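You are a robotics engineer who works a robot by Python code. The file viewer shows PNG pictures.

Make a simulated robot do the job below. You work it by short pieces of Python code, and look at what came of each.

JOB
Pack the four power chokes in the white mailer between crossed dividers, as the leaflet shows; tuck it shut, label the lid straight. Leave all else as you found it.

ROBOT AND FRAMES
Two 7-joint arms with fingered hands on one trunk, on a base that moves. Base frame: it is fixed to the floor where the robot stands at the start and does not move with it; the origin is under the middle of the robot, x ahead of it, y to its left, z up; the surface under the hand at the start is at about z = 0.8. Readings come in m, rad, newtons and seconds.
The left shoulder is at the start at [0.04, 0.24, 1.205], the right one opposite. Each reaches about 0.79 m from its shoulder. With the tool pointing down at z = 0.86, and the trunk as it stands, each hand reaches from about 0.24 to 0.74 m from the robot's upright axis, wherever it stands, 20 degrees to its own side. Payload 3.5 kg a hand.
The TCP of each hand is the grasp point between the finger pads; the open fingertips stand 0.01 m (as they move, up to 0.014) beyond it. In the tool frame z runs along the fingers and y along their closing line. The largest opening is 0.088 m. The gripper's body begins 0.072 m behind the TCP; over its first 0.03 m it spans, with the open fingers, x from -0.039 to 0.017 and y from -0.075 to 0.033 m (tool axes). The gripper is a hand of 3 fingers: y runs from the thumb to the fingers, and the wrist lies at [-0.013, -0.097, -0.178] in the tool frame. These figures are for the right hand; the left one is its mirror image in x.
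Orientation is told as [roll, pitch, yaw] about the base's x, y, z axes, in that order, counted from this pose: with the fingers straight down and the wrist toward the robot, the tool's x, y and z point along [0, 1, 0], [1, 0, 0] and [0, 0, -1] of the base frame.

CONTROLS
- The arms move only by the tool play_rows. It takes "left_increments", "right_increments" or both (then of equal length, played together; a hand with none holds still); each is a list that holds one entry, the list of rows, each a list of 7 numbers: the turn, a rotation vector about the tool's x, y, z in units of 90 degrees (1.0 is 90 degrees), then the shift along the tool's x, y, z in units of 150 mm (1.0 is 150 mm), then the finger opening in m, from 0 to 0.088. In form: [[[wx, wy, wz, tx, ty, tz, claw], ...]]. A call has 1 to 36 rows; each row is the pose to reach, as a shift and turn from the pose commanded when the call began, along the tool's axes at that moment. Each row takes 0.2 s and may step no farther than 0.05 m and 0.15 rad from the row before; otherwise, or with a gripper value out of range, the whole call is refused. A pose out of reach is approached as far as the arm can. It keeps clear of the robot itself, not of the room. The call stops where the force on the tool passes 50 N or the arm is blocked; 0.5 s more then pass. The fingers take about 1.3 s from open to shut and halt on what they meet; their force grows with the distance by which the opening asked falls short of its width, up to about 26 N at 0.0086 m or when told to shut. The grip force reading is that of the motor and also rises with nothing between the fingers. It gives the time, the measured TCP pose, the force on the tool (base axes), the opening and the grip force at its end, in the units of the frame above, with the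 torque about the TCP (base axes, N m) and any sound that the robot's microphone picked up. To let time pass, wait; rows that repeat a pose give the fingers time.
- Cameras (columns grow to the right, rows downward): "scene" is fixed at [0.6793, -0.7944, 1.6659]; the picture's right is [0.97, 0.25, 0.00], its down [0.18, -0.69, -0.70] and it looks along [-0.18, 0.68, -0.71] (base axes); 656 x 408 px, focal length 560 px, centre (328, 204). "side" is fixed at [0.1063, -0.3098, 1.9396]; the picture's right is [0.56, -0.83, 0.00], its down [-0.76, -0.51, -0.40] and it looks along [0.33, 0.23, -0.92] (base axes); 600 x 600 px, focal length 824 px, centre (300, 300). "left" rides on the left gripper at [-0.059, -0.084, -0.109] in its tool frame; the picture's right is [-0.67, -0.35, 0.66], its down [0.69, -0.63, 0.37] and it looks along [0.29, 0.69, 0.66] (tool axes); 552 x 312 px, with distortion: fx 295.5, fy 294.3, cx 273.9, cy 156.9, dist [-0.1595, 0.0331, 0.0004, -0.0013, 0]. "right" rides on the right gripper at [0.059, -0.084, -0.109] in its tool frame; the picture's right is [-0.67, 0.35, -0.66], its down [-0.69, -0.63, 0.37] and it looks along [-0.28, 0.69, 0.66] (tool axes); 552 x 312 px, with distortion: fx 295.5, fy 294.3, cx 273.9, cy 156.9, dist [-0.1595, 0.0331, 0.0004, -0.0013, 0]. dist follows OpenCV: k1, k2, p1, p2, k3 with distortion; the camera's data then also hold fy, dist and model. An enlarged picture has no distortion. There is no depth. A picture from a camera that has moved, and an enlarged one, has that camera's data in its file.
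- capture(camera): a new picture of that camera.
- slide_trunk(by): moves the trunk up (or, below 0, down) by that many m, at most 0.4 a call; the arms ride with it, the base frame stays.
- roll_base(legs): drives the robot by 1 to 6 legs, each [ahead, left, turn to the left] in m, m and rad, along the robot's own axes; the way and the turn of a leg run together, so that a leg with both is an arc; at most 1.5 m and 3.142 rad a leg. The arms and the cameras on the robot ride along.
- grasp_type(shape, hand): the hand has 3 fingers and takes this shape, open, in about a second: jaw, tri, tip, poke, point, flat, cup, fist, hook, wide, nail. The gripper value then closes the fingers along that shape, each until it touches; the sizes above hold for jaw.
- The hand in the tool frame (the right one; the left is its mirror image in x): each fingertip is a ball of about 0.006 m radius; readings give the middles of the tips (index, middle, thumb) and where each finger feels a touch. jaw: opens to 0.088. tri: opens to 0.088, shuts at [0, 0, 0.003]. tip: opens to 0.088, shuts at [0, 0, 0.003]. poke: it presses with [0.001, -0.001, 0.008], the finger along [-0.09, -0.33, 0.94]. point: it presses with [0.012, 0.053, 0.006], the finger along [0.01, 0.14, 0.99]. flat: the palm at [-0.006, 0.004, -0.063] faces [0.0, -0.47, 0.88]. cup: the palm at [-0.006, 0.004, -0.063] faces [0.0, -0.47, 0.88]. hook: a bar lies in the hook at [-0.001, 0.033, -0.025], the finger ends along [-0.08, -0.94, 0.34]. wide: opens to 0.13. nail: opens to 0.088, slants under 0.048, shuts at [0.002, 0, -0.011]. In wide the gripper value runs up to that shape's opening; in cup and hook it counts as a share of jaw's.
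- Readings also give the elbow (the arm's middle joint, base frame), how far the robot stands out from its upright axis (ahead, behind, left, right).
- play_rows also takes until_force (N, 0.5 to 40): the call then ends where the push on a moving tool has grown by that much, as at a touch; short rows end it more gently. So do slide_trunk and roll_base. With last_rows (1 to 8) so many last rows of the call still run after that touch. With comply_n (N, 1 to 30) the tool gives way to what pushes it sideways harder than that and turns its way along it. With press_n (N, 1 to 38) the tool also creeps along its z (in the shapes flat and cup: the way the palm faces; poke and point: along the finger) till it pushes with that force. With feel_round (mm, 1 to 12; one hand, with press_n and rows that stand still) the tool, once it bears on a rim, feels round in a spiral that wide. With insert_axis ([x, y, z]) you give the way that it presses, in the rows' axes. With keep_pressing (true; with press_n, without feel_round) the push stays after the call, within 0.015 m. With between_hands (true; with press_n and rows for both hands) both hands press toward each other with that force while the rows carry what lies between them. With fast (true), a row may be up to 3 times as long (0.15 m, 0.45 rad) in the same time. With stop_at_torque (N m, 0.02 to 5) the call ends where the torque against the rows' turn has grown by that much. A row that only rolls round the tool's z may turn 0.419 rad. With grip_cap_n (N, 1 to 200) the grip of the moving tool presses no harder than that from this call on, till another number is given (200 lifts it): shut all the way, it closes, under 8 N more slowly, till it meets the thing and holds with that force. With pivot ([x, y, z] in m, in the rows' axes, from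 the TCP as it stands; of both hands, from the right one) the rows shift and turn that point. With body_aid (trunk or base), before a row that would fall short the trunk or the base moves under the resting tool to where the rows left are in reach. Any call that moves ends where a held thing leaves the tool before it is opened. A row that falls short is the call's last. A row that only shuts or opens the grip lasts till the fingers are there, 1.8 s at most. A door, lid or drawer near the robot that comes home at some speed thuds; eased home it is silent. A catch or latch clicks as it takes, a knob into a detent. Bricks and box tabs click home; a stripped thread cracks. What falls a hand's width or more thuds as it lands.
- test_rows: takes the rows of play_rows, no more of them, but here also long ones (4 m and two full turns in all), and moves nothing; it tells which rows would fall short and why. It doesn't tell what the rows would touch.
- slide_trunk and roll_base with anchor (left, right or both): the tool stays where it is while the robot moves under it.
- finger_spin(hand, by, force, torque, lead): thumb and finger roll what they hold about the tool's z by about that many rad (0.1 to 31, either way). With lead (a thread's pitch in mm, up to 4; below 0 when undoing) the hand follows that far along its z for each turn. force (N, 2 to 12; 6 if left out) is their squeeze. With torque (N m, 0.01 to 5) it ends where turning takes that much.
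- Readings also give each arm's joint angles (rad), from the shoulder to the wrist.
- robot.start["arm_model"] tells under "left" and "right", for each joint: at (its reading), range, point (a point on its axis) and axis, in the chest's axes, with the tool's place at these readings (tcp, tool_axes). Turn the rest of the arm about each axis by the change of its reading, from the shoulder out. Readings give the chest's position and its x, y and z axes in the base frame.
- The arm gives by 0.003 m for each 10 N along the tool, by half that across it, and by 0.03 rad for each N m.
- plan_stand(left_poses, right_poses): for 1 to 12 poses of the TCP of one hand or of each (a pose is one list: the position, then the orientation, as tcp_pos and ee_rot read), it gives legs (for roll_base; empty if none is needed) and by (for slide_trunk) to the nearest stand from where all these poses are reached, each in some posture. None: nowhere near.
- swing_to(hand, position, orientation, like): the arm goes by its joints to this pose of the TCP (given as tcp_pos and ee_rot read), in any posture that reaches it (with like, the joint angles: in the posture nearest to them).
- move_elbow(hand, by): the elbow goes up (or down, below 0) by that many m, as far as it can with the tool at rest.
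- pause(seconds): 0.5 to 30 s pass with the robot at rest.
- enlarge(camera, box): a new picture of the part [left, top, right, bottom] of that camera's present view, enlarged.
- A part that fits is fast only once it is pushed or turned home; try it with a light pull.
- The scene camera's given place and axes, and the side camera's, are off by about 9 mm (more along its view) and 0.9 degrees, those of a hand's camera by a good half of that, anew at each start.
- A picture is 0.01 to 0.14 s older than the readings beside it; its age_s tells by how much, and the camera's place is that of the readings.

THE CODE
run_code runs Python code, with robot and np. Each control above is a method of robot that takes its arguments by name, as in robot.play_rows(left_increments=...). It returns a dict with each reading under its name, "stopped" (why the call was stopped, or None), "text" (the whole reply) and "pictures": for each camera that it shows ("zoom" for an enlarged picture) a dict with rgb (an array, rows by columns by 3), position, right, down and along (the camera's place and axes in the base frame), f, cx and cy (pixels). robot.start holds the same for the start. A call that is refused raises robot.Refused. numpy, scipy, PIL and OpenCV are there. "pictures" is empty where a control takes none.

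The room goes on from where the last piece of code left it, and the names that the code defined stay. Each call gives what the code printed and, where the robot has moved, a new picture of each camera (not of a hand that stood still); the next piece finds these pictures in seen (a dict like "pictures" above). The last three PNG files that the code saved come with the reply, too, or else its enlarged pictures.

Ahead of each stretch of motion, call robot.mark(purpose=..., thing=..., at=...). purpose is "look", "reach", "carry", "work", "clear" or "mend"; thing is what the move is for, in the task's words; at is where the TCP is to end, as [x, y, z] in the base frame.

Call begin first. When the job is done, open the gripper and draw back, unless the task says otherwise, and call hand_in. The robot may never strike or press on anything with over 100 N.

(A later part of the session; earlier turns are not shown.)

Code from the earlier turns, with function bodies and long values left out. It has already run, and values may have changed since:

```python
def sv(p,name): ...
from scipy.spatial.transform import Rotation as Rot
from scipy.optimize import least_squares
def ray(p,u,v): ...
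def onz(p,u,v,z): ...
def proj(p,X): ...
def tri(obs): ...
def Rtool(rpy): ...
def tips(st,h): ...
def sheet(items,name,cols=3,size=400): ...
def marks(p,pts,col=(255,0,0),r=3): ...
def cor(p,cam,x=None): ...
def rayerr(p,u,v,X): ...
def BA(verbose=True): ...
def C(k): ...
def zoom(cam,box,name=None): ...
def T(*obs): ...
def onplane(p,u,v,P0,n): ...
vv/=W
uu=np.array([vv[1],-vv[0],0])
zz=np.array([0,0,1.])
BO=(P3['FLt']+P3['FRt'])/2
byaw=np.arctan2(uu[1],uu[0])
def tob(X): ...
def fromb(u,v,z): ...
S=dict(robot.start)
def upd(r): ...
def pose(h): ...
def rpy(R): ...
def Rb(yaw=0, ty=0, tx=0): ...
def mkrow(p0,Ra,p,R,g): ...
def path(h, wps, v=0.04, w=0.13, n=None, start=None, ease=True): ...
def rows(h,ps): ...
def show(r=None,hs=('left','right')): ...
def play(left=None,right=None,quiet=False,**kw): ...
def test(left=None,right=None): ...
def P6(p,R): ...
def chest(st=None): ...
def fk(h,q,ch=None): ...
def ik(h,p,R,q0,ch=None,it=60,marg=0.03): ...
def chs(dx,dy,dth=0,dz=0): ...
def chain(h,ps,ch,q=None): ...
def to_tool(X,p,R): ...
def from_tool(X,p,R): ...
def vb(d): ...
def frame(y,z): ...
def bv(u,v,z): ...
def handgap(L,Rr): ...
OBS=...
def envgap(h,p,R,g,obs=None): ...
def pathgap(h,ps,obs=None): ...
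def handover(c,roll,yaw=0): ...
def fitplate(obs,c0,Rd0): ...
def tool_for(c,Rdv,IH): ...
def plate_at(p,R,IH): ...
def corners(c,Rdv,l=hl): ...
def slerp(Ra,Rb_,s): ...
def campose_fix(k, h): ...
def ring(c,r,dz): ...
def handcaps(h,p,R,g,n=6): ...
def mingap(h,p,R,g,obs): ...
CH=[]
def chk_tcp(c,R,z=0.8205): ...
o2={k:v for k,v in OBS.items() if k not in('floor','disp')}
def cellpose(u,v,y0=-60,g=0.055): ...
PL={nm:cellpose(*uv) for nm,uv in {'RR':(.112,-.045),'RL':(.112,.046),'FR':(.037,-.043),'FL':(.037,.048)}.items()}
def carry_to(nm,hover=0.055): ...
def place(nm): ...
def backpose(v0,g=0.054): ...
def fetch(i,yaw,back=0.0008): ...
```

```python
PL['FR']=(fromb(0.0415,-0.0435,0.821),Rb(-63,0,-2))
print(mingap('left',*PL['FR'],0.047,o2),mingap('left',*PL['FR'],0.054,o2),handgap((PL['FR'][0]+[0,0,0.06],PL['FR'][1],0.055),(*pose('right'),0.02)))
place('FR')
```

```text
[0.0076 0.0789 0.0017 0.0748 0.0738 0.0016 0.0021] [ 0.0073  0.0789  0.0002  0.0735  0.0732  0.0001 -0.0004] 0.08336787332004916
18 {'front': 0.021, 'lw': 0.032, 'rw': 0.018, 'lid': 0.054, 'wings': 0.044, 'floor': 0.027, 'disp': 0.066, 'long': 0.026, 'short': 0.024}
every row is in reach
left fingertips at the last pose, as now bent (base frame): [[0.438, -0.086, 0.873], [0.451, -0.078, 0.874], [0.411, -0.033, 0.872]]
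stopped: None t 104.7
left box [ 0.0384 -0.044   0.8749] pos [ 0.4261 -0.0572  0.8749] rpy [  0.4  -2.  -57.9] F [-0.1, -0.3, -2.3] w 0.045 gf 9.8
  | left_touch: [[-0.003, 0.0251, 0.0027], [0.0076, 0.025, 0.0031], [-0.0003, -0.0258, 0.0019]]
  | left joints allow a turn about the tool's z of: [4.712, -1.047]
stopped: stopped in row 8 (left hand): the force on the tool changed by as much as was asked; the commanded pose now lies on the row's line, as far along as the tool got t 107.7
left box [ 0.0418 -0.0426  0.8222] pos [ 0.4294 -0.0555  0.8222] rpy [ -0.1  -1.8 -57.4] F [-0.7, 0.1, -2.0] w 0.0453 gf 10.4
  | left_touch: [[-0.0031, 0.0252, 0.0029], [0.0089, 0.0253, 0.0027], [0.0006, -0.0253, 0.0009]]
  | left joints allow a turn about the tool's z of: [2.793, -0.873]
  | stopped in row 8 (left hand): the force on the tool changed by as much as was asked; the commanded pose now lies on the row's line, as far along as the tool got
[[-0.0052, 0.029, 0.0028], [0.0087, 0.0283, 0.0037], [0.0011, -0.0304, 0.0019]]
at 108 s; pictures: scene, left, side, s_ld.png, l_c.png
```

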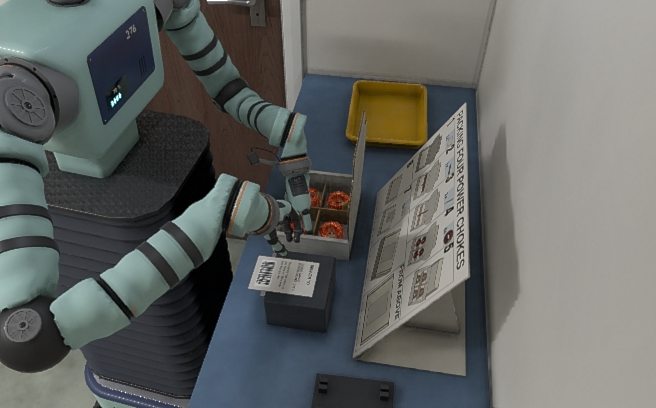

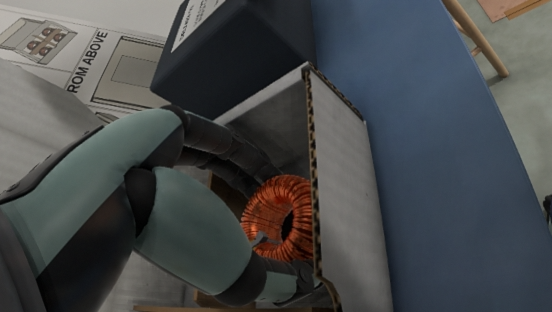

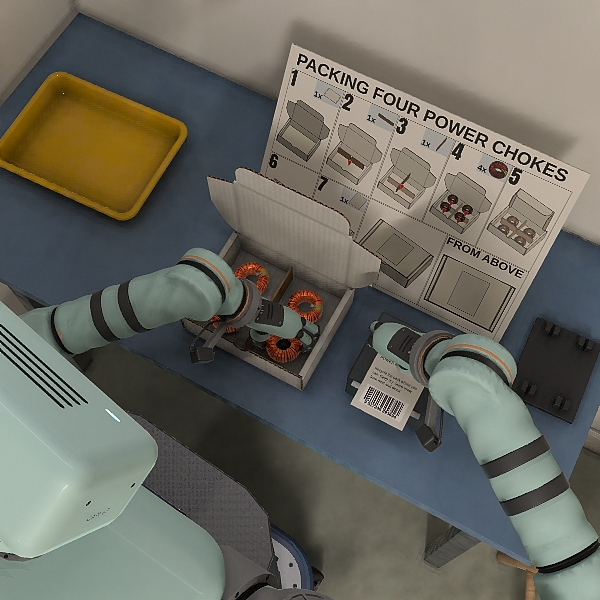

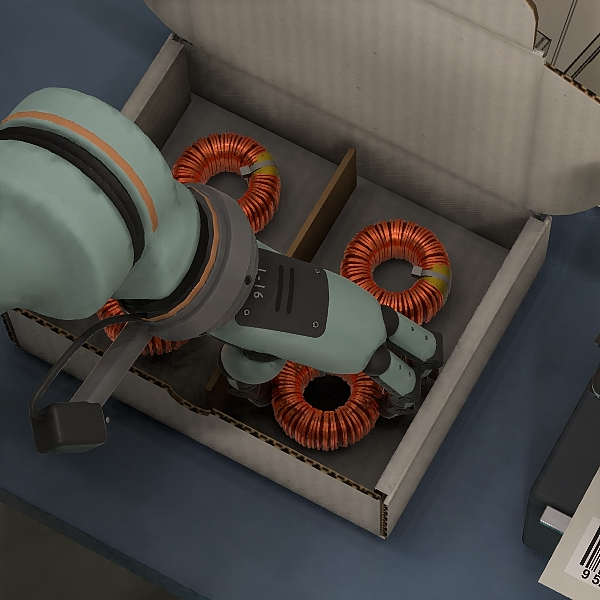

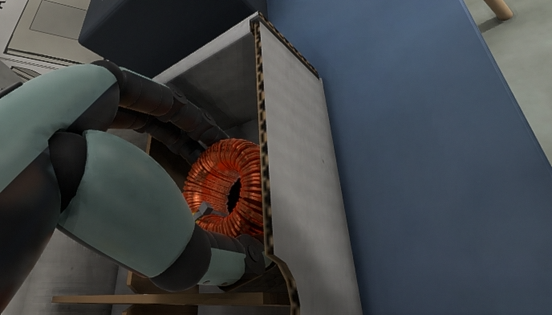

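```python
HU,HZ,LL,WV=0.153,0.856,0.149,0.0875
def Rside(h,psi,t,roll=0):
    s=1 if h=='left' else -1; a=np.radians(psi); t=np.radians(t)
    y=bv(np.cos(a),s*np.sin(a),0); z=bv(np.sin(a)*np.cos(t),-s*np.cos(a)*np.cos(t),-np.sin(t))
    return frame(y,z)@Rot.from_euler('z',roll,degrees=True).as_matrix()
def lidax(al): a=np.radians(al); return np.array([-np.cos(a),0,np.sin(a)]),np.array([-np.sin(a),0,-np.cos(a)])
def wingpt(h,al,be,s,d,off=0):
    sg=1 if h=='left' else -1; dl,n=lidax(al); b=np.radians(be); e=np.array([0,sg,0.])
    return np.array([HU,sg*WV,HZ])+s*dl+d*(np.cos(b)*e+np.sin(b)*n)+off*(np.sin(b)*e-np.cos(b)*n)
def tuckpt(al,ga,t,v,off=0):
    dl,n=lidax(al); g=np.radians(ga)
    return np.array([HU,v,HZ])+LL*dl+t*(np.cos(g)*dl+np.sin(g)*n)+off*(np.sin(g)*dl-np.cos(g)*n)
WOUT=np.array([(0.004,0),(0.02,0.021),(0.04,0.033),(0.064,0.0435),(0.126,0.0435),(0.142,0)])
def lidcloud(al,bl,br,ga):
    o={}
    dl,n=lidax(al); o['lid']=np.array([np.array([HU,v,HZ])+s*dl for s in np.arange(0,LL+1e-4,LL/50) for v in np.arange(-WV,WV+1e-4,0.0035)])
    for h,b in(('left',bl),('right',br)):
        o['w'+h[0]]=np.array([wingpt(h,al,b,s,d) for s in np.arange(0.004,0.142,0.002) for d in np.linspace(0,np.interp(s,WOUT[:,0],WOUT[:,1]),14)])
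    o['tuck']=np.array([tuckpt(al,ga,t,v) for t in np.linspace(0,0.04,14) for v in np.linspace(-1,1,50)*np.interp(t,[0,0.025,0.035,0.04],[0.082,0.082,0.078,0.07])])
    return o
from scipy.spatial import cKDTree
def lidgap(h,p,R,g,st):
    a,ra=handcaps(h,p,R,g,n=8); a=tob(a); o={}
    for k,c in lidcloud(*st).items():
        d=cKDTree(c).query(a)[0]-ra-0.0015; o[k]=(round(float(d.min())*1000,1),int(d.argmin())//8)
    return o
def tipoff(h,g,f):
    a=g/2+0.006; s=-1 if h=='left' else 1
    return {'i':np.array([0.005*s,a,0.003]),'m':np.array([-0.009*s,a,0.003]),'t':np.array([0,-a,0.002])}[f]
def at_tip(h,Xb,R,g,f): return fromb(*Xb)-R@tipoff(h,g,f)
BX={k:OBS[k] for k in('front','lw','rw','disp','floor')}
RLb=Rside('left',50,20); pLb=fromb(0.115,0.012,0.925)
for _ in range(3): pLb=pLb+uu*(lidgap('left',pLb,RLb,0.04,(90,0,0,0))['lid'][0]/1000-0.001)
print('back',tob(pLb),lidgap('left',pLb,RLb,0.04,(90,0,110,125)),envgap('left',pLb,RLb,0.04,BX))
RRw=Rside('right',10,35); gR=0.05
tk=[(at_tip('right',tuckpt(90,ga,0.030,-0.05,0.0078),RRw,gR,'m'),RRw,gR) for ga in(0,30,60,90,110,125)]
for q,ga in zip(tk,(0,30,60,90,110,125)): print(ga,tob(q[0]),lidgap('right',*q,(90,0,0,ga)),round(handgap((pLb,RLb,0.04),q),3))
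wg=[(at_tip('right',wingpt('right',90,b,0.108,0.033,0.0078),RRw,gR,'i'),RRw,gR) for b in(0,30,60,90,110,120)]
for q,b in zip(wg,(0,30,60,90,110,120)): print(b,tob(q[0]),lidgap('right',*q,(90,0,b,90)),round(handgap((pLb,RLb,0.04),q),3))
for q,e,elb in chain('right',[x[:2] for x in(tk[0],tk[-1],wg[0],wg[-1])],chest()): print('  R',q.round(2),round(e,4),tob(elb).round(2))
for q,e,elb in chain('left',[(fromb(0.04,-0.04,0.89),Rb(-60)),(pLb,RLb)],chest()): print('  L',q.round(2),round(e,4),tob(elb).round(2))
```

```text
back [0.1246 0.012  0.925 ] {'lid': (1.0, 2), 'wl': (22.7, 3), 'wr': (55.4, 8), 'tuck': (20.2, 0)} {'front': 0.066, 'lw': 0.067, 'rw': 0.099, 'disp': 0.142, 'floor': 0.106}
0 [ 0.1307 -0.042   1.0441] {'lid': (22.9, 5), 'wl': (132.1, 2), 'wr': (44.6, 4), 'tuck': (0.2, 5)} 0.086
30 [ 0.1147 -0.042   1.044 ] {'lid': (22.9, 5), 'wl': (131.9, 2), 'wr': (42.0, 4), 'tuck': (0.0, 5)} 0.071
60 [ 0.1009 -0.042   1.0358] {'lid': (20.1, 4), 'wl': (130.5, 2), 'wr': (37.6, 4), 'tuck': (-0.1, 5)} 0.058
90 [ 0.0929 -0.042   1.0219] {'lid': (15.8, 4), 'wl': (128.3, 2), 'wr': (31.0, 4), 'tuck': (-0.2, 5)} 0.05
110 [ 0.0921 -0.042   1.0112] {'lid': (13.8, 4), 'wl': (126.7, 2), 'wr': (24.6, 4), 'tuck': (-0.3, 4)} 0.049
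125 [ 0.0939 -0.042   1.0033] {'lid': (11.0, 4), 'wl': (125.5, 2), 'wr': (18.7, 4), 'tuck': (-2.6, 4)} 0.051
0 [ 0.1293 -0.1204  0.9616] {'lid': (26.5, 2), 'wl': (199.8, 8), 'wr': (-1.3, 5), 'tuck': (48.8, 1)} 0.098
30 [ 0.1118 -0.1198  0.9616] {'lid': (26.5, 2), 'wl': (200.3, 2), 'wr': (0.1, 2), 'tuck': (47.5, 1)} 0.099
60 [ 0.0969 -0.1106  0.9616] {'lid': (26.5, 2), 'wl': (192.4, 2), 'wr': (0.3, 2), 'tuck': (40.3, 1)} 0.093
90 [ 0.0885 -0.0952  0.9616] {'lid': (25.7, 1), 'wl': (178.4, 2), 'wr': (0.4, 2), 'tuck': (29.9, 1)} 0.082
110 [ 0.0879 -0.0834  0.9616] {'lid': (21.3, 4), 'wl': (166.9, 2), 'wr': (0.4, 2), 'tuck': (22.0, 1)} 0.072
120 [ 0.0891 -0.0776  0.9616] {'lid': (18.1, 4), 'wl': (161.0, 2), 'wr': (0.4, 2), 'tuck': (17.6, 0)} 0.066
  R [ 0.67  0.44 -0.56  2.08  0.87 -1.34  1.87] 0.0 [-0.14 -0.37  0.99]
  R [ 0.51  0.44 -0.62  2.16  0.74 -1.27  1.85] 0.0001 [-0.18 -0.38  0.96]
  R [ 0.46  0.65 -0.55  2.01  0.88 -0.93  1.59] 0.0001 [-0.21 -0.44  0.99]
  R [ 0.39  0.54 -0.6   2.14  0.72 -1.07  1.71] 0.0002 [-0.22 -0.41  0.96]
  L [ 0.41  0.25 -0.55  2.06  1.09 -1.81  0.5 ] 0.0 [-0.15  0.25  0.93]
  L [-0.21 -0.34 -0.33  2.02 -0.53 -0.64  1.8 ] 0.0 [-0.35  0.11  0.93]
at 108 s; pictures: none, as the robot has not moved
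```

```python
p,R=pose('left'); q=p-R[:,1]*0.0006
pl=[(q,R,0.054)]+path('left',[(q+[0,0,0.03],R,0.054),(q+[0,0,0.058],R,0.054),(fromb(0.07,-0.005,0.918),slerp(R,RLb,0.5),0.045),(pLb-0.022*uu,RLb,0.04),(pLb-0.001*uu,RLb,0.04)],start=(q,R,0.054),v=0.03)
pR,RR_=pose('right'); t0=tk[0][0]+0.004*uu
pr=path('right',[(fromb(0.075,-0.195,1.01),slerp(RR_,RRw,0.45),gR),(t0+bv(0,-0.055,0.038),RRw,gR),(t0,RRw,gR)],v=0.035,n=len(pl))
print(len(pl),len(pr))
def plid(h,ps,st):
    o=[lidgap(h,*q,st) for q in ps]; return {k:min(x[k] for x in o) for k in o[0]}
print(plid('left',pl[3:],(90,0,0,0)),pathgap('left',pl)); print(plid('right',pr,(90,0,0,0)),pathgap('right',pr,BX))
n=max(len(pl),len(pr)); print(min(handgap(pl[min(i,len(pl)-1)],pr[min(i,len(pr)-1)]) for i in range(n)))
t=test(left=pl,right=pr)
if 'every row' in t['text']:
    robot.mark(purpose='reach',thing='tuck flap of the mailer lid',at=[float(a) for a in t0])
    r=play(left=pl,right=pr)
    zoom('side',[170,140,410,400],'s_ld'); zoom('scene',[290,85,420,255],'c_ld')
```

```text
29 29
{'lid': (2.0, 2), 'wl': (23.5, 3), 'wr': (66.6, 3), 'tuck': (54.2, 0)} {'front': 0.008, 'lw': 0.067, 'rw': 0.002, 'lid': 0.001, 'wings': 0.0, 'floor': 0.009, 'disp': 0.061, 'long': -0.0, 'short': -0.002}
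{'lid': (24.2, 5), 'wl': (131.6, 8), 'wr': (45.9, 4), 'tuck': (4.1, 5)} {'front': 0.13, 'lw': 0.218, 'rw': 0.119, 'disp': 0.065, 'floor': 0.14}
0.09077592135506259
every row is in reach
left fingertips at the last pose, as now bent (base frame): [[0.526, 0.026, 0.929], [0.523, 0.029, 0.916], [0.49, -0.021, 0.924]]
right fingertips at the last pose, as now bent (base frame): [[0.538, -0.04, 1.047], [0.537, -0.048, 1.035], [0.505, -0.041, 1.043]]
stopped: None t 114.6
left box [0.1238 0.011  0.924 ] pos [0.506  0.0055 0.924 ] rpy [-70.1   0.1  55.3] F [0.1, 0.5, -0.2] w 0.0408 gf 0.0
right box [ 0.1355 -0.0402  1.0455] pos [ 0.5224 -0.0443  1.0455] rpy [54.9 -0.2 -4.5] F [-0.5, -0.3, -0.6] w 0.0504 gf 0.1
  | left joints allow a turn about the tool's z of: [4.712, -0.349]
  | right joints allow a turn about the tool's z of: [0.873, -5.934]
at 115 s; pictures: scene, right, left, side, s_ld.png, c_ld.png
```

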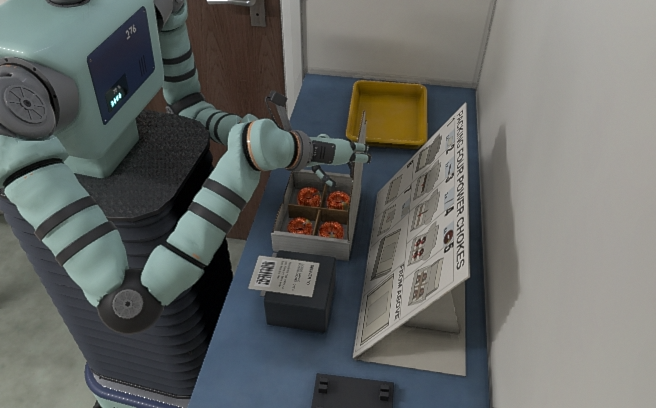

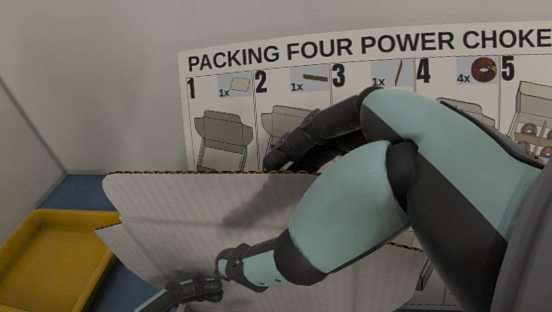

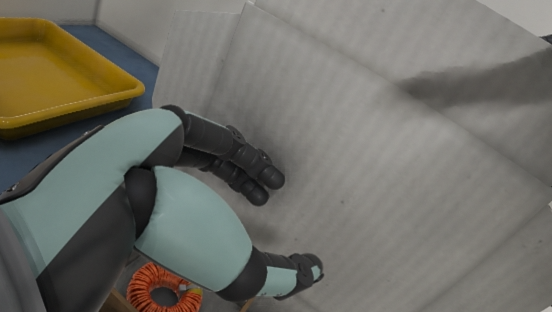

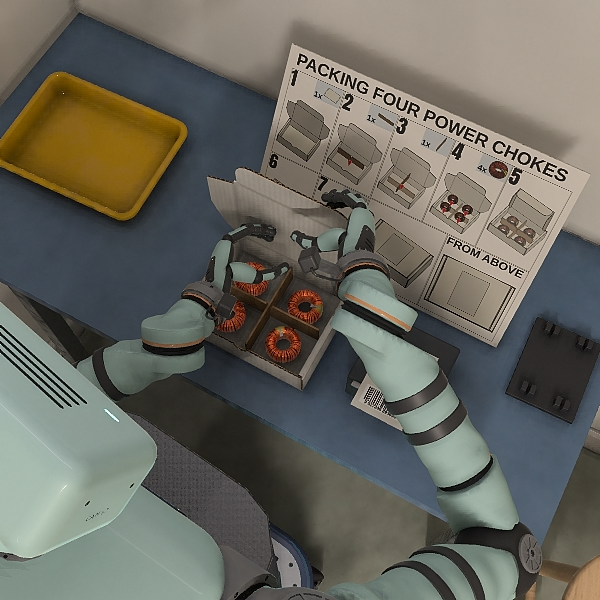

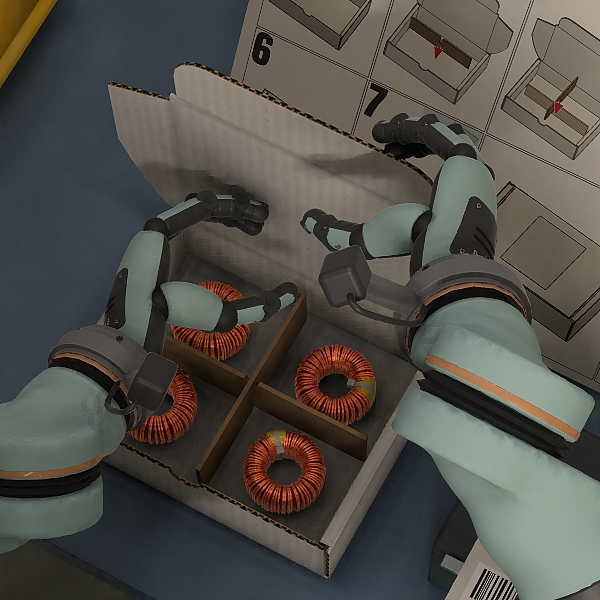

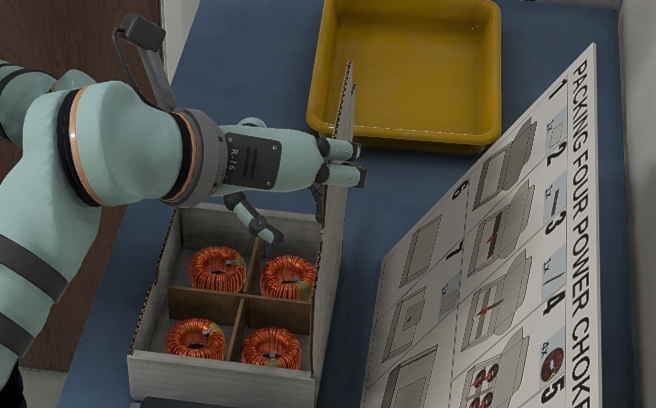

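```python
def tkq(ga,al=90,t=0.030,v=-0.05): return (at_tip('right',tuckpt(al,ga,t,v,0.0078),RRw,gR,'m'),RRw,gR)
robot.mark(purpose='work',thing='tuck flap of the mailer lid',at=[float(a) for a in tkq(120)[0]])
pr=[tkq(g) for g in(0,6,14,24,34,42,42,42)]
pLb2=pLb+0.002*uu
pl=[(pLb2,RLb,0.04)]*len(pr)
r=play(left=pl,right=pr)
zoom('side',[170,140,410,400],'s_ld'); zoom('scene',[310,85,410,205],'c_ld'); zoom('left',[200,0,552,220],'l_c')
```

```text
stopped: None t 116.7
left box [0.1259 0.0119 0.9256] pos [0.508  0.0066 0.9256] rpy [-70.1   0.1  55.3] F [-2.7, -0.6, -0.1] w 0.041 gf 0.2
right box [ 0.1086 -0.0431  1.0412] pos [ 0.4959 -0.0497  1.0412] rpy [55.   0.2 -4.5] F [1.5, 0.1, 1.6] w 0.0508 gf 0.1
  | left_mean force: [-3.91, -0.71, -0.11]
  | left_touch: [[-0.0081, 0.0289, 0.0107], -, -]
  | right_mean force: [2.45, 0.02, 1.29]
  | right_touch: [-, [-0.01, 0.0258, 0.0033], -]
  | left joints allow a turn about the tool's z of: [4.712, -0.349]
  | right joints allow a turn about the tool's z of: [0.698, -5.934]
at 117 s; pictures: scene, right, side, s_ld.png, c_ld.png, l_c.png
```

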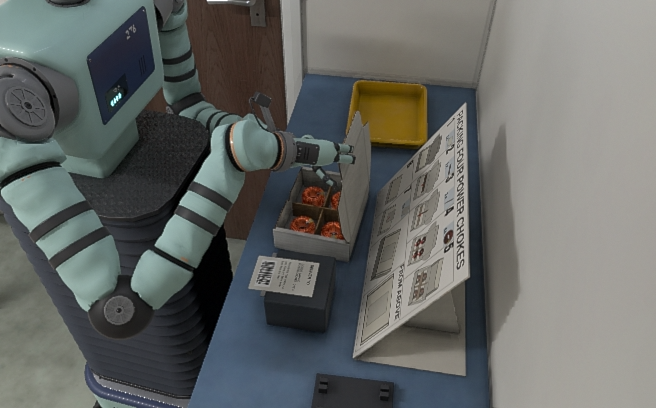

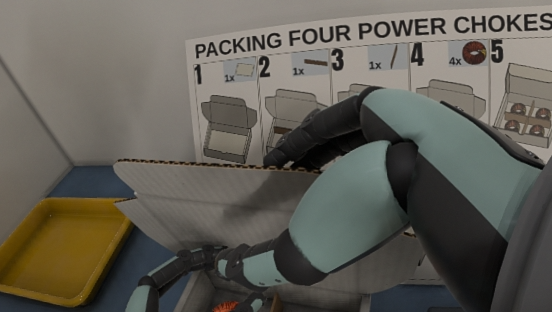

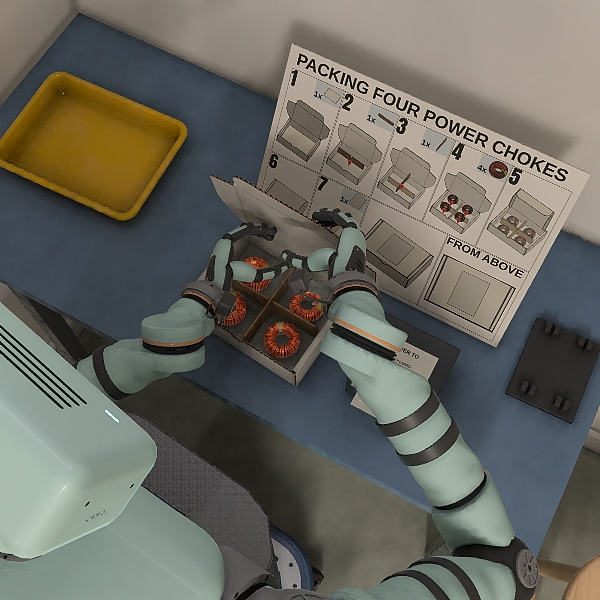

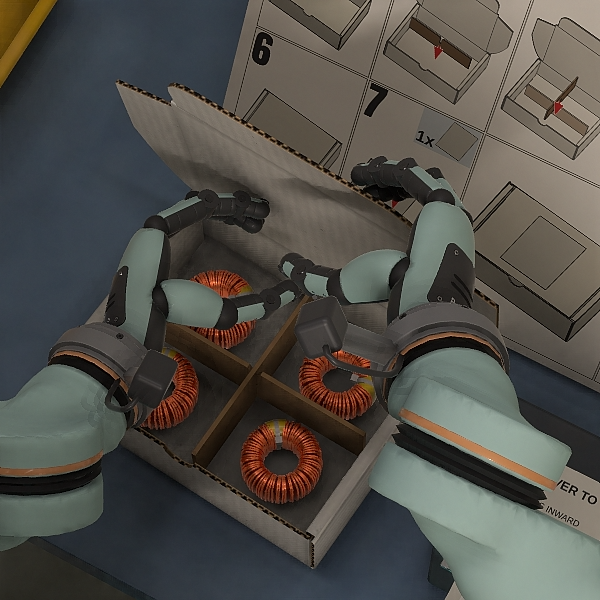

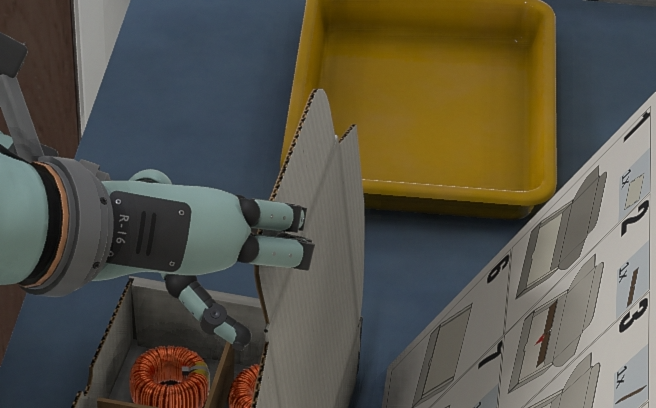

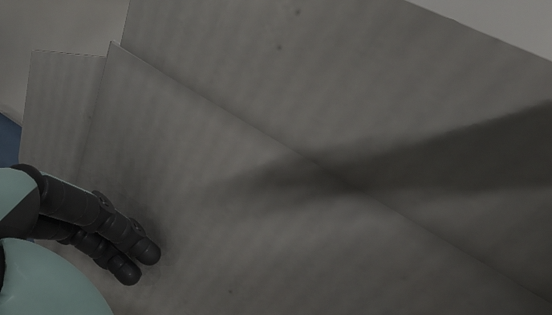

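```python
zoom('scene',[260,150,380,270],'c_b'); zoom('side',[195,165,295,265],'s_b1'); zoom('side',[250,310,340,400],'s_b2')
```

```text
at 117 s; pictures: c_b.png, s_b1.png, s_b2.png
```

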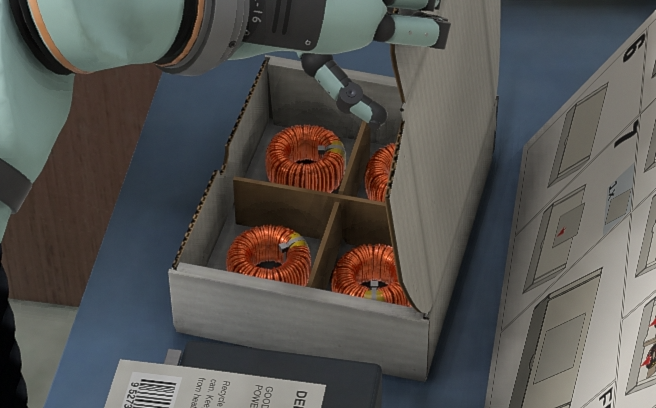

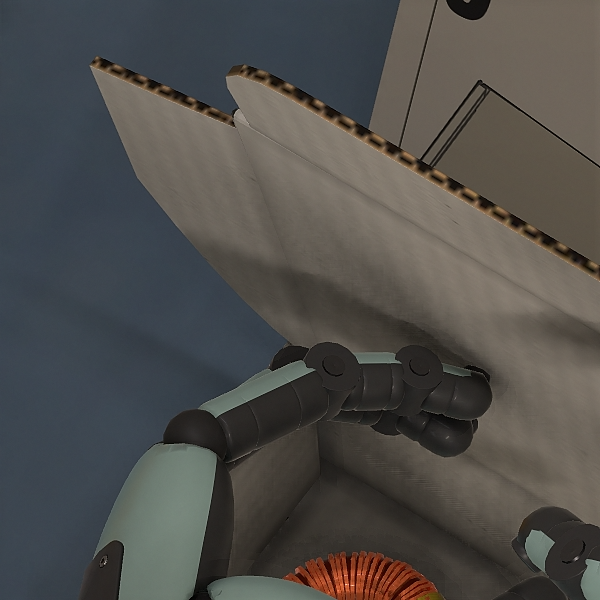

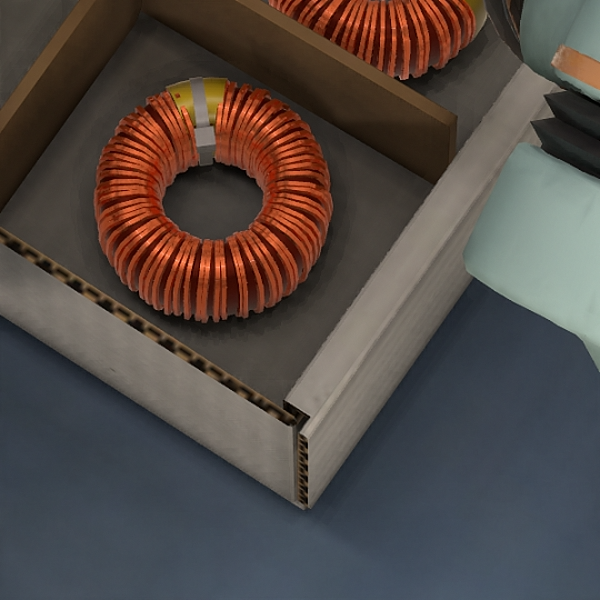

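```python
TO,tu,tv,tyaw=BO.copy(),uu.copy(),vv.copy(),byaw
def tot(X): X=np.array(X)-TO; return np.array([X@tu,X@tv,X@zz]).T
def fromt(u,v,z): return TO+u*tu+v*tv+z*zz
BP={'FLt':(-0.0004,0.0993,0.8567),'FRt':(-0.0004,-0.0997,0.857),'FLb':(0.001,0.099,0.803),'FRb':(0.001,-0.0995,0.803),'BRt':(0.155,-0.0997,0.8573),'BRb':(0.155,-0.0997,0.803),'BLt':(0.155,0.0993,0.857)}
def setbox(O,yaw):
    global BO,uu,vv,byaw
    BO=np.array([O[0],O[1],0.]); byaw=yaw; uu=np.array([np.cos(yaw),np.sin(yaw),0]); vv=np.array([-np.sin(yaw),np.cos(yaw),0])
def fitbox(obs,apply=True):
    def res(x):
        c,s=np.cos(x[2]),np.sin(x[2]); out=[]
        for n,k,u,v in obs:
            b=BP[n] if isinstance(n,str) else n; X=np.array([x[0]+c*b[0]-s*b[1],x[1]+s*b[0]+c*b[1],b[2]])
            e,L=rayerr(C(k),u,v,X); out+=list(e*L*1000)
        return np.array(out)
    s=least_squares(res,[BO[0],BO[1],byaw],x_scale=0.01)
    print('box',s.x[:2],'yaw',np.degrees(s.x[2]).round(2),'res',s.fun.round(1))
    if apply: setbox(s.x[:2],s.x[2])
    print('centre moved by',tot(fromb(0.0775,0,0))-[0.0775,0,0])
fitbox([('FLt','c_b',267,57),('FRt','c_b',168,269),('FRt','s_b2',309,431),('FRb','c_b',174,331),('FRb','s_b2',308,509),('BRt','c_b',429,320),('BRb','c_b',426,381)])
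for n,o in {'wingL':[('s_b1',93,62),('c_ld',354,126)],'lidTL':[('s_b1',236,114),('c_ld',337,138)],'tuckTL':[('s_b1',244,70),('c_ld',319,90)]}.items():
    X,e=T(*o); print(n,tob(X),e)
print(tob(tips(S,'right')),tob(tips(S,'left')))
```

```text
box [ 0.393  -0.0052] yaw -0.14 res [-0.5 -1.8  0.5  0.8 -0.8  1.2  1.9  0.1  0.2 -0.2 -0.5  0.7 -0.3  0.5]
centre moved by [0.01   0.0034 0.    ]
wingL [0.1363 0.1318 0.9797] [0.0001, 0.0001]
lidTL [0.1339 0.0885 1.0014] [0.0002, 0.0002]
tuckTL [0.1246 0.0761 1.0427] [0.0002, 0.0002]
[[ 0.1349 -0.04    1.0428]
 [ 0.1328 -0.0497  1.0309]
 [ 0.0717 -0.0395  1.0402]] [[ 0.1341  0.0321  0.9293]
 [ 0.1295  0.0332  0.9159]
 [ 0.1014 -0.011   0.9253]]
at 117 s; pictures: none, as the robot has not moved
```

```python
def refresh():
    global BX
    d=tob([fromt(u,v,0) for u in(.02,.14) for v in(-.275,-.15)])
    BX={k:OBS[k] for k in('front','lw','rw','floor')}; BX['disp']=([d[:,0].min(),d[:,1].min(),.8],[d[:,0].max(),d[:,1].max(),.878])
refresh()
RRw=Rside('right',12,35); RLb=Rside('left',55,6); gL=0.03
def backq(z,al=90,v=-0.03,gap=0.0003):
    p=fromb(0.10,v,z)
    for _ in range(4): p=p+uu*(lidgap('left',p,RLb,gL,(al,0,0,0))['lid'][0]/1000-gap)
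    return p,RLb,gL
def tkq(ga,al=90,t=0.032,v=-0.016): return (at_tip('right',tuckpt(al,ga,t,v,0.0075),RRw,gR,'m'),RRw,gR)
b0=backq(0.984); a,ra=handcaps('left',*b0,n=8); a=tob(a); i=np.argmax(a[:,0]+ra); print('contact',a[i],tob(b0[0]))
for ga,z in[(0,.984),(30,.984),(50,.984),(70,.980),(90,.970),(110,.955),(120,.948)]:
    b=backq(z); q=tkq(ga); print(ga,lidgap('left',*b,(90,0,0,ga)),lidgap('right',*q,(90,0,0,ga))['tuck'],round(handgap(b,q),3))
pR,R_=pose('right'); pL,RL_=pose('left')
t0=tkq(0)[0]+0.002*uu
pr=path('right',[(fromb(tob(t0)[0],tob(pR)[1]+0.004,tob(t0)[2]),slerp(R_,RRw,0.6),gR),(t0,RRw,gR)],v=0.012)
pl=path('left',[(pL+bv(-0.002,-0.002,0.004),RL_,0.04),(b0[0]-0.004*uu-[0,0,0.006],RLb,gL),b0],n=len(pr)+2)
print(len(pl),len(pr),min(handgap(pl[min(i,len(pl)-1)],pr[min(i,len(pr)-1)]) for i in range(len(pl))))
t=test(left=pl,right=pr)
```

```text
contact [ 0.144  -0.0009  0.9741] [ 0.1294 -0.03    0.984 ]
0 {'lid': (0.3, 4), 'wl': (59.4, 3), 'wr': (43.7, 8), 'tuck': (9.6, 1)} (-0.1, 5) 0.034
30 {'lid': (0.3, 4), 'wl': (59.4, 3), 'wr': (43.7, 8), 'tuck': (9.6, 1)} (-0.2, 5) 0.029
50 {'lid': (0.3, 4), 'wl': (59.4, 3), 'wr': (43.7, 8), 'tuck': (9.6, 1)} (-0.3, 5) 0.022
70 {'lid': (0.3, 4), 'wl': (59.4, 3), 'wr': (43.7, 8), 'tuck': (9.8, 0)} (-0.4, 5) 0.017
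90 {'lid': (0.3, 4), 'wl': (59.5, 3), 'wr': (43.7, 8), 'tuck': (8.9, 0)} (-0.4, 5) 0.015
110 {'lid': (0.3, 4), 'wl': (59.5, 3), 'wr': (43.7, 8), 'tuck': (10.4, 0)} (-0.5, 4) 0.018
120 {'lid': (0.3, 4), 'wl': (59.4, 3), 'wr': (43.7, 8), 'tuck': (11.5, 0)} (-2.0, 4) 0.02
9 7 0.03394781339043446
every row is in reach
left fingertips at the last pose, as now bent (base frame): [[0.542, -0.017, 0.989], [0.54, -0.016, 0.975], [0.509, -0.059, 0.984]]
right fingertips at the last pose, as now bent (base frame): [[0.557, -0.012, 1.048], [0.554, -0.021, 1.036], [0.494, -0.003, 1.044]]
at 117 s; pictures: scene, side
```

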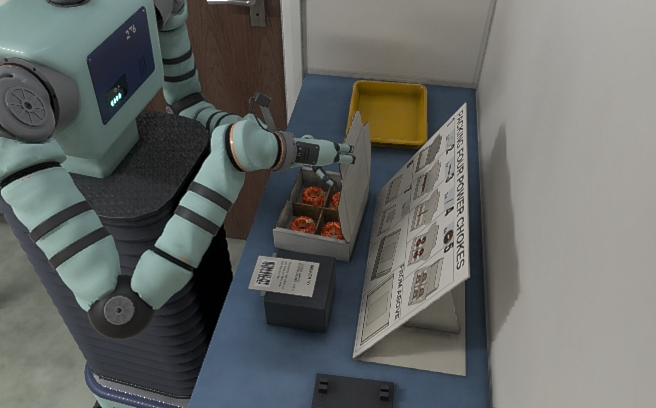

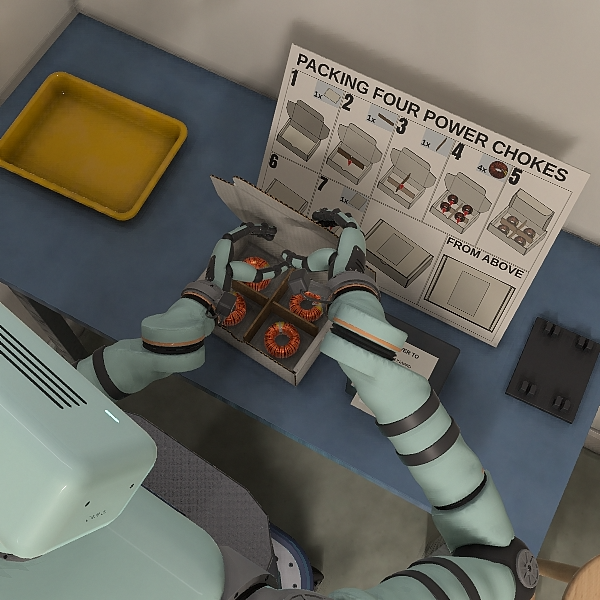

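```python
b0=backq(0.989,v=-0.032,gap=0.001)
pl=path('left',[(pL+bv(-0.002,-0.002,0.004),RL_,0.04),(b0[0]-0.004*uu-[0,0,0.006],RLb,gL),b0],n=len(pr)+2)
robot.mark(purpose='mend',thing='tuck flap of the mailer lid',at=[float(a) for a in t0])
r=play(left=pl+[b0],right=pr)
zoom('scene',[260,150,380,270],'c_b'); zoom('side',[195,155,295,255],'s_b1'); zoom('scene',[310,85,410,205],'c_ld')
lc=[fromb(*x) for x in(wingpt('left',90,0,0.126,0.0435),tuckpt(90,0,0,0.0875),tuckpt(90,0,0.04,0.075),BP['FLt'],BP['FRt'],BP['BRt'],BP['FRb'])]
for k in('c_b','s_b1','c_ld'): marks(C(k),lc).save(k+'.png')
```

```text
stopped: None t 119.0
left box [ 0.1303 -0.033   0.9891] pos [ 0.5232 -0.0385  0.9891] rpy [-84.2  -0.1  54.9] F [0.0, 0.5, -0.1] w 0.0313 gf 0.0
right box [ 0.1311 -0.0056  1.0447] pos [ 0.5241 -0.0111  1.0447] rpy [ 55.    0.2 -12.3] F [0.9, -0.2, 0.0] w 0.0512 gf 0.1
  | left joints allow a turn about the tool's z of: [4.363, -0.175]
  | right joints allow a turn about the tool's z of: [0.873, -5.934]
at 119 s; pictures: scene, right, left, side, c_b.png, s_b1.png, c_ld.png
```

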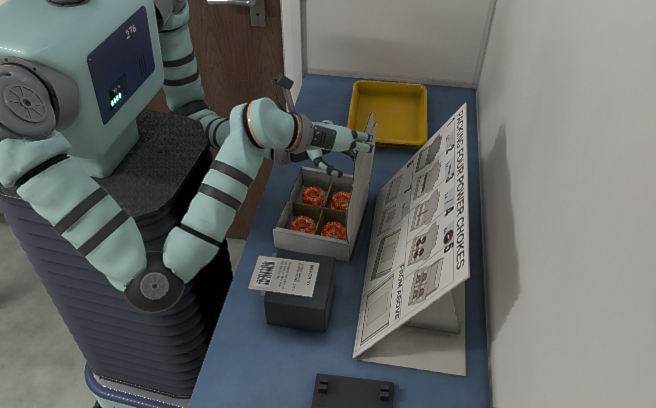

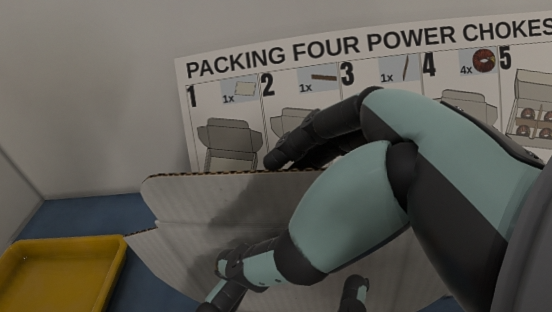

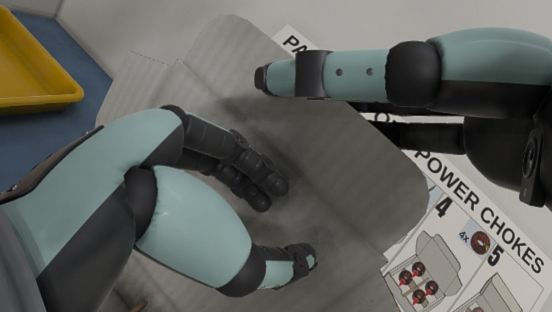

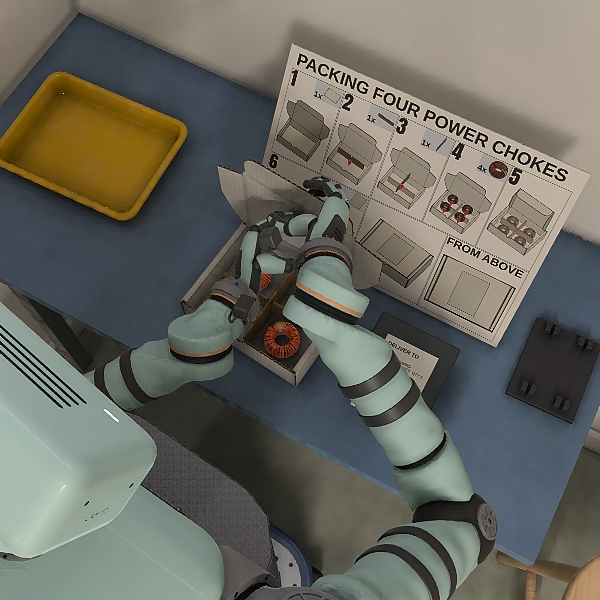

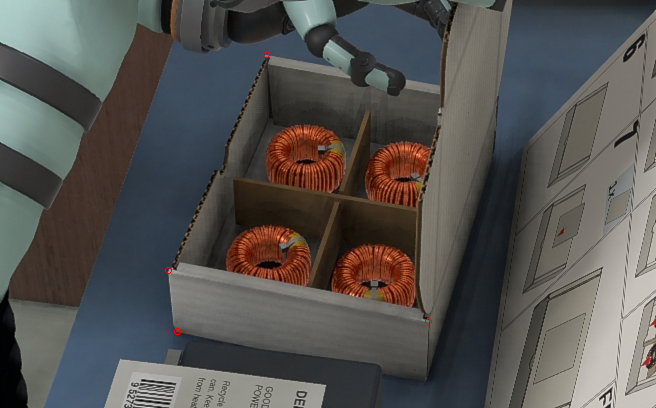

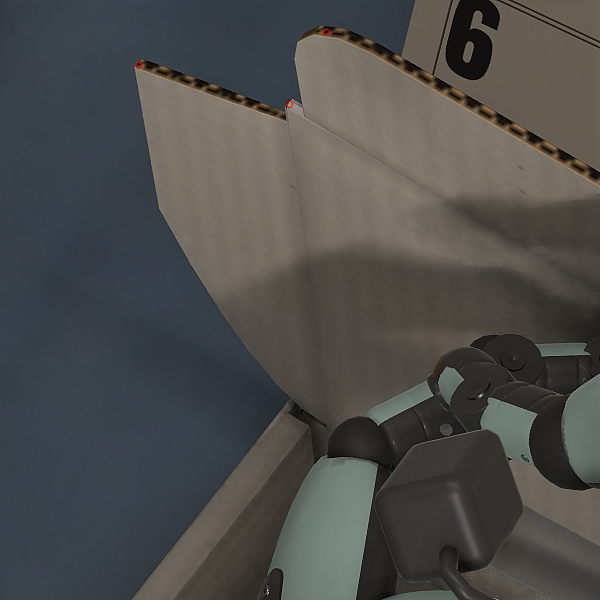

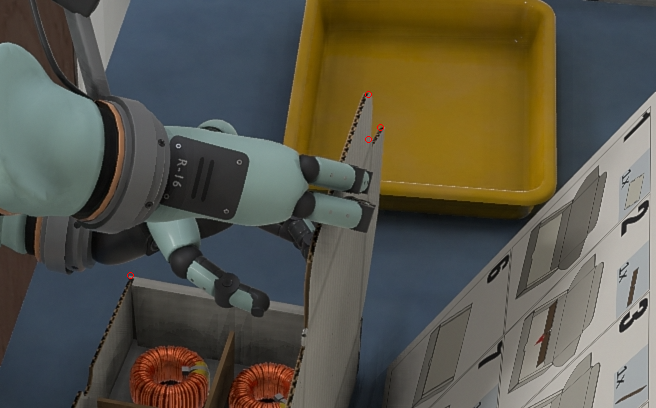

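```python
robot.mark(purpose='work',thing='tuck flap of the mailer lid',at=[float(a) for a in tkq(120)[0]])
b1=(b0[0]+0.002*uu,RLb,gL)
pr=[tkq(g) for g in(0,7,16,26,36,45,45,45)]
r=play(left=[b1]*len(pr),right=pr)
zoom('scene',[260,150,380,270],'c_b'); zoom('side',[195,155,295,255],'s_b1'); zoom('scene',[310,85,410,205],'c_ld')
lc=[fromb(*x) for x in(wingpt('left',90,0,0.126,0.0435),tuckpt(90,0,0,0.0875),tuckpt(90,45,0.04,0.075),BP['FLt'],BP['FRt'],BP['BRt'],BP['FRb'])]
for k in('c_b','s_b1','c_ld'): marks(C(k),lc).save(k+'.png')
```

```text
stopped: None t 121.1
left box [ 0.1292 -0.0304  0.9896] pos [ 0.5222 -0.0359  0.9896] rpy [-83.8   0.3  54.9] F [-9.0, 0.3, -0.7] w 0.0295 gf 0.2
right box [ 0.1077 -0.0064  1.0447] pos [ 0.5007 -0.0119  1.0447] rpy [ 55.3  -0.7 -12.3] F [7.3, 0.7, 2.5] w 0.0522 gf 0.1
  | left_mean force: [-8.47, 1.69, -1.41]
  | left_touch: [[-0.0082, 0.0186, 0.0103], [0.0062, 0.0259, 0.0073], -]
  | right_mean force: [6.06, -0.07, 3.54]
  | right_touch: [-, [-0.0096, 0.0314, 0.003], -]
  | left joints allow a turn about the tool's z of: [4.538, -0.175]
  | right joints allow a turn about the tool's z of: [0.873, -5.76]
at 122 s; pictures: scene, right, side, c_b.png, s_b1.png, c_ld.png
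```

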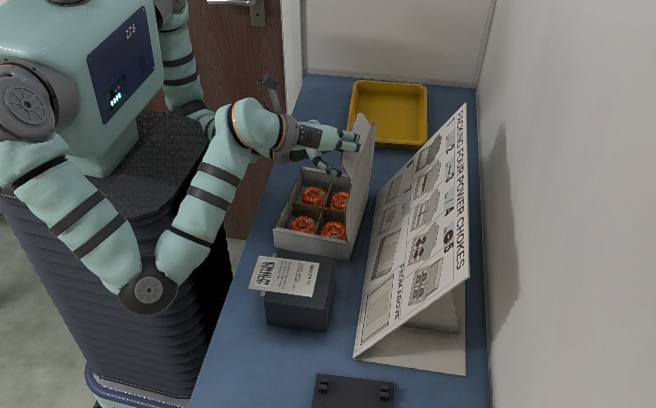

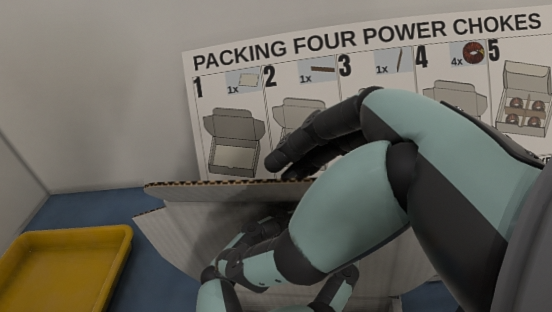

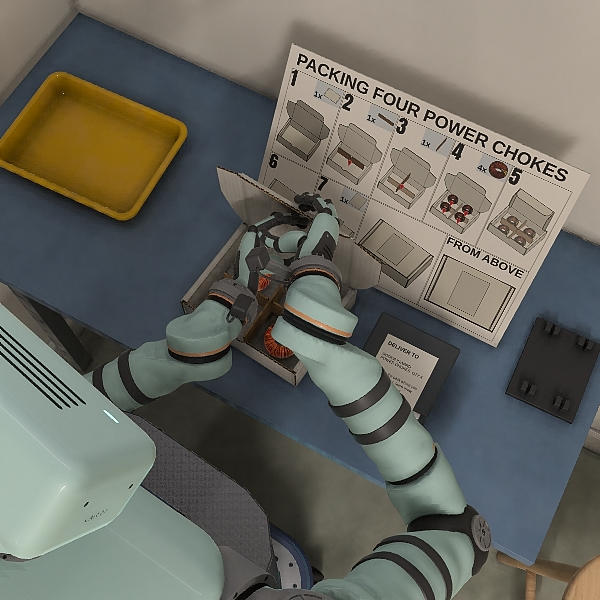

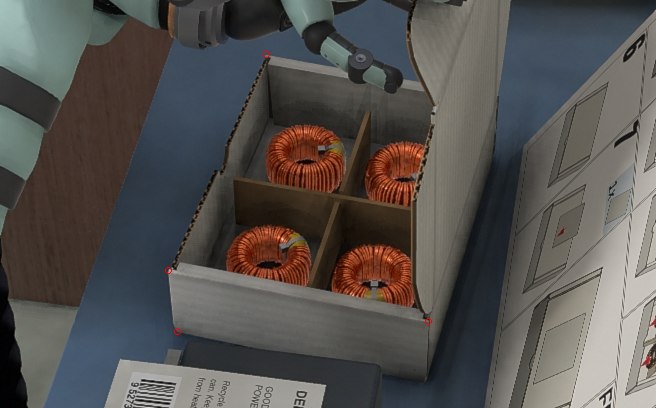

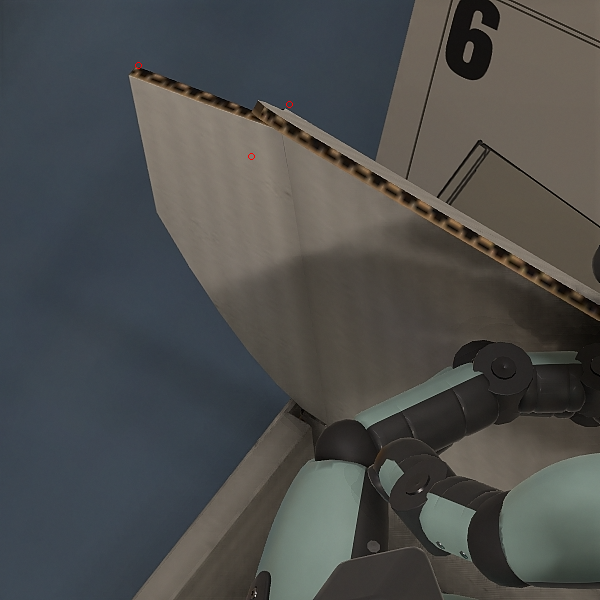

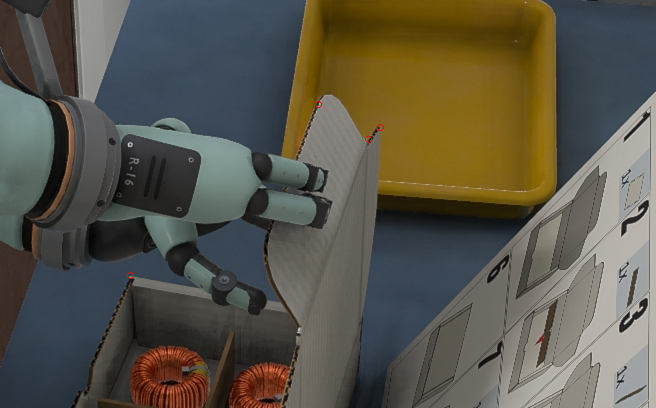

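```python
gas=[54,63,72,81,90,99,108,108,108]
def bz(ga): return np.interp(ga,[0,65,80,100,120,135],[0.989,0.989,0.984,0.972,0.958,0.950])
pr=[tkq(g,t=0.031) for g in gas]
pl=[(b1[0]+[0,0,bz(g)-0.989],RLb,gL) for g in gas]
print([round(handgap(a,b),3) for a,b in zip(pl,pr)],[lidgap('left',*a,(90,0,0,g))['tuck'][0] for a,g in zip(pl,gas)])
r=play(left=pl,right=pr); print(S['right_fingertips'])
zoom('scene',[260,150,380,270],'c_b'); zoom('side',[195,155,295,255],'s_b1'); zoom('scene',[310,85,410,205],'c_ld')
lc=[fromb(*x) for x in(wingpt('left',90,0,0.126,0.0435),tuckpt(90,0,0,0.0875),*[tuckpt(90,g,0.04,s*0.072) for g in(60,75,90,105,120) for s in(1,-1)],BP['FLt'],BP['FRt'],BP['BRt'],BP['FRb'])]
for k in('c_b','s_b1','c_ld'): marks(C(k),lc).save(k+'.png')
```

```text
[np.float64(0.015), np.float64(0.012), np.float64(0.01), np.float64(0.008), np.float64(0.008), np.float64(0.008), np.float64(0.009), np.float64(0.009), np.float64(0.009)] [4.7, 3.7, 2.3, 1.3, 0.8, 0.2, 0.3, 0.3, 0.3]
stopped: None t 124.8
left box [ 0.1312 -0.0328  0.9667] pos [ 0.5241 -0.0383  0.9667] rpy [-84.1   0.   54.9] F [-0.7, -0.7, -0.5] w 0.031 gf 0.0
right box [ 0.0904 -0.0084  1.0106] pos [ 0.4834 -0.0138  1.0106] rpy [ 54.8   0.3 -12.2] F [-1.3, -0.2, 2.7] w 0.0527 gf 0.0
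  | left_mean force: [0.0, -0.06, -0.21]
  | right_mean force: [-1.31, 0.45, 2.89]
  | right_touch: [-, [-0.0119, 0.0355, 0.0079], -]
  | left joints allow a turn about the tool's z of: [4.363, -0.349]
  | right joints allow a turn about the tool's z of: [0.873, -5.76]
[[0.0033, 0.0315, 0.0043], [-0.0081, 0.0323, 0.0033], [0.0005, -0.0315, 0.0026]]
at 125 s; pictures: scene, right, left, side, c_b.png, s_b1.png, c_ld.png
```

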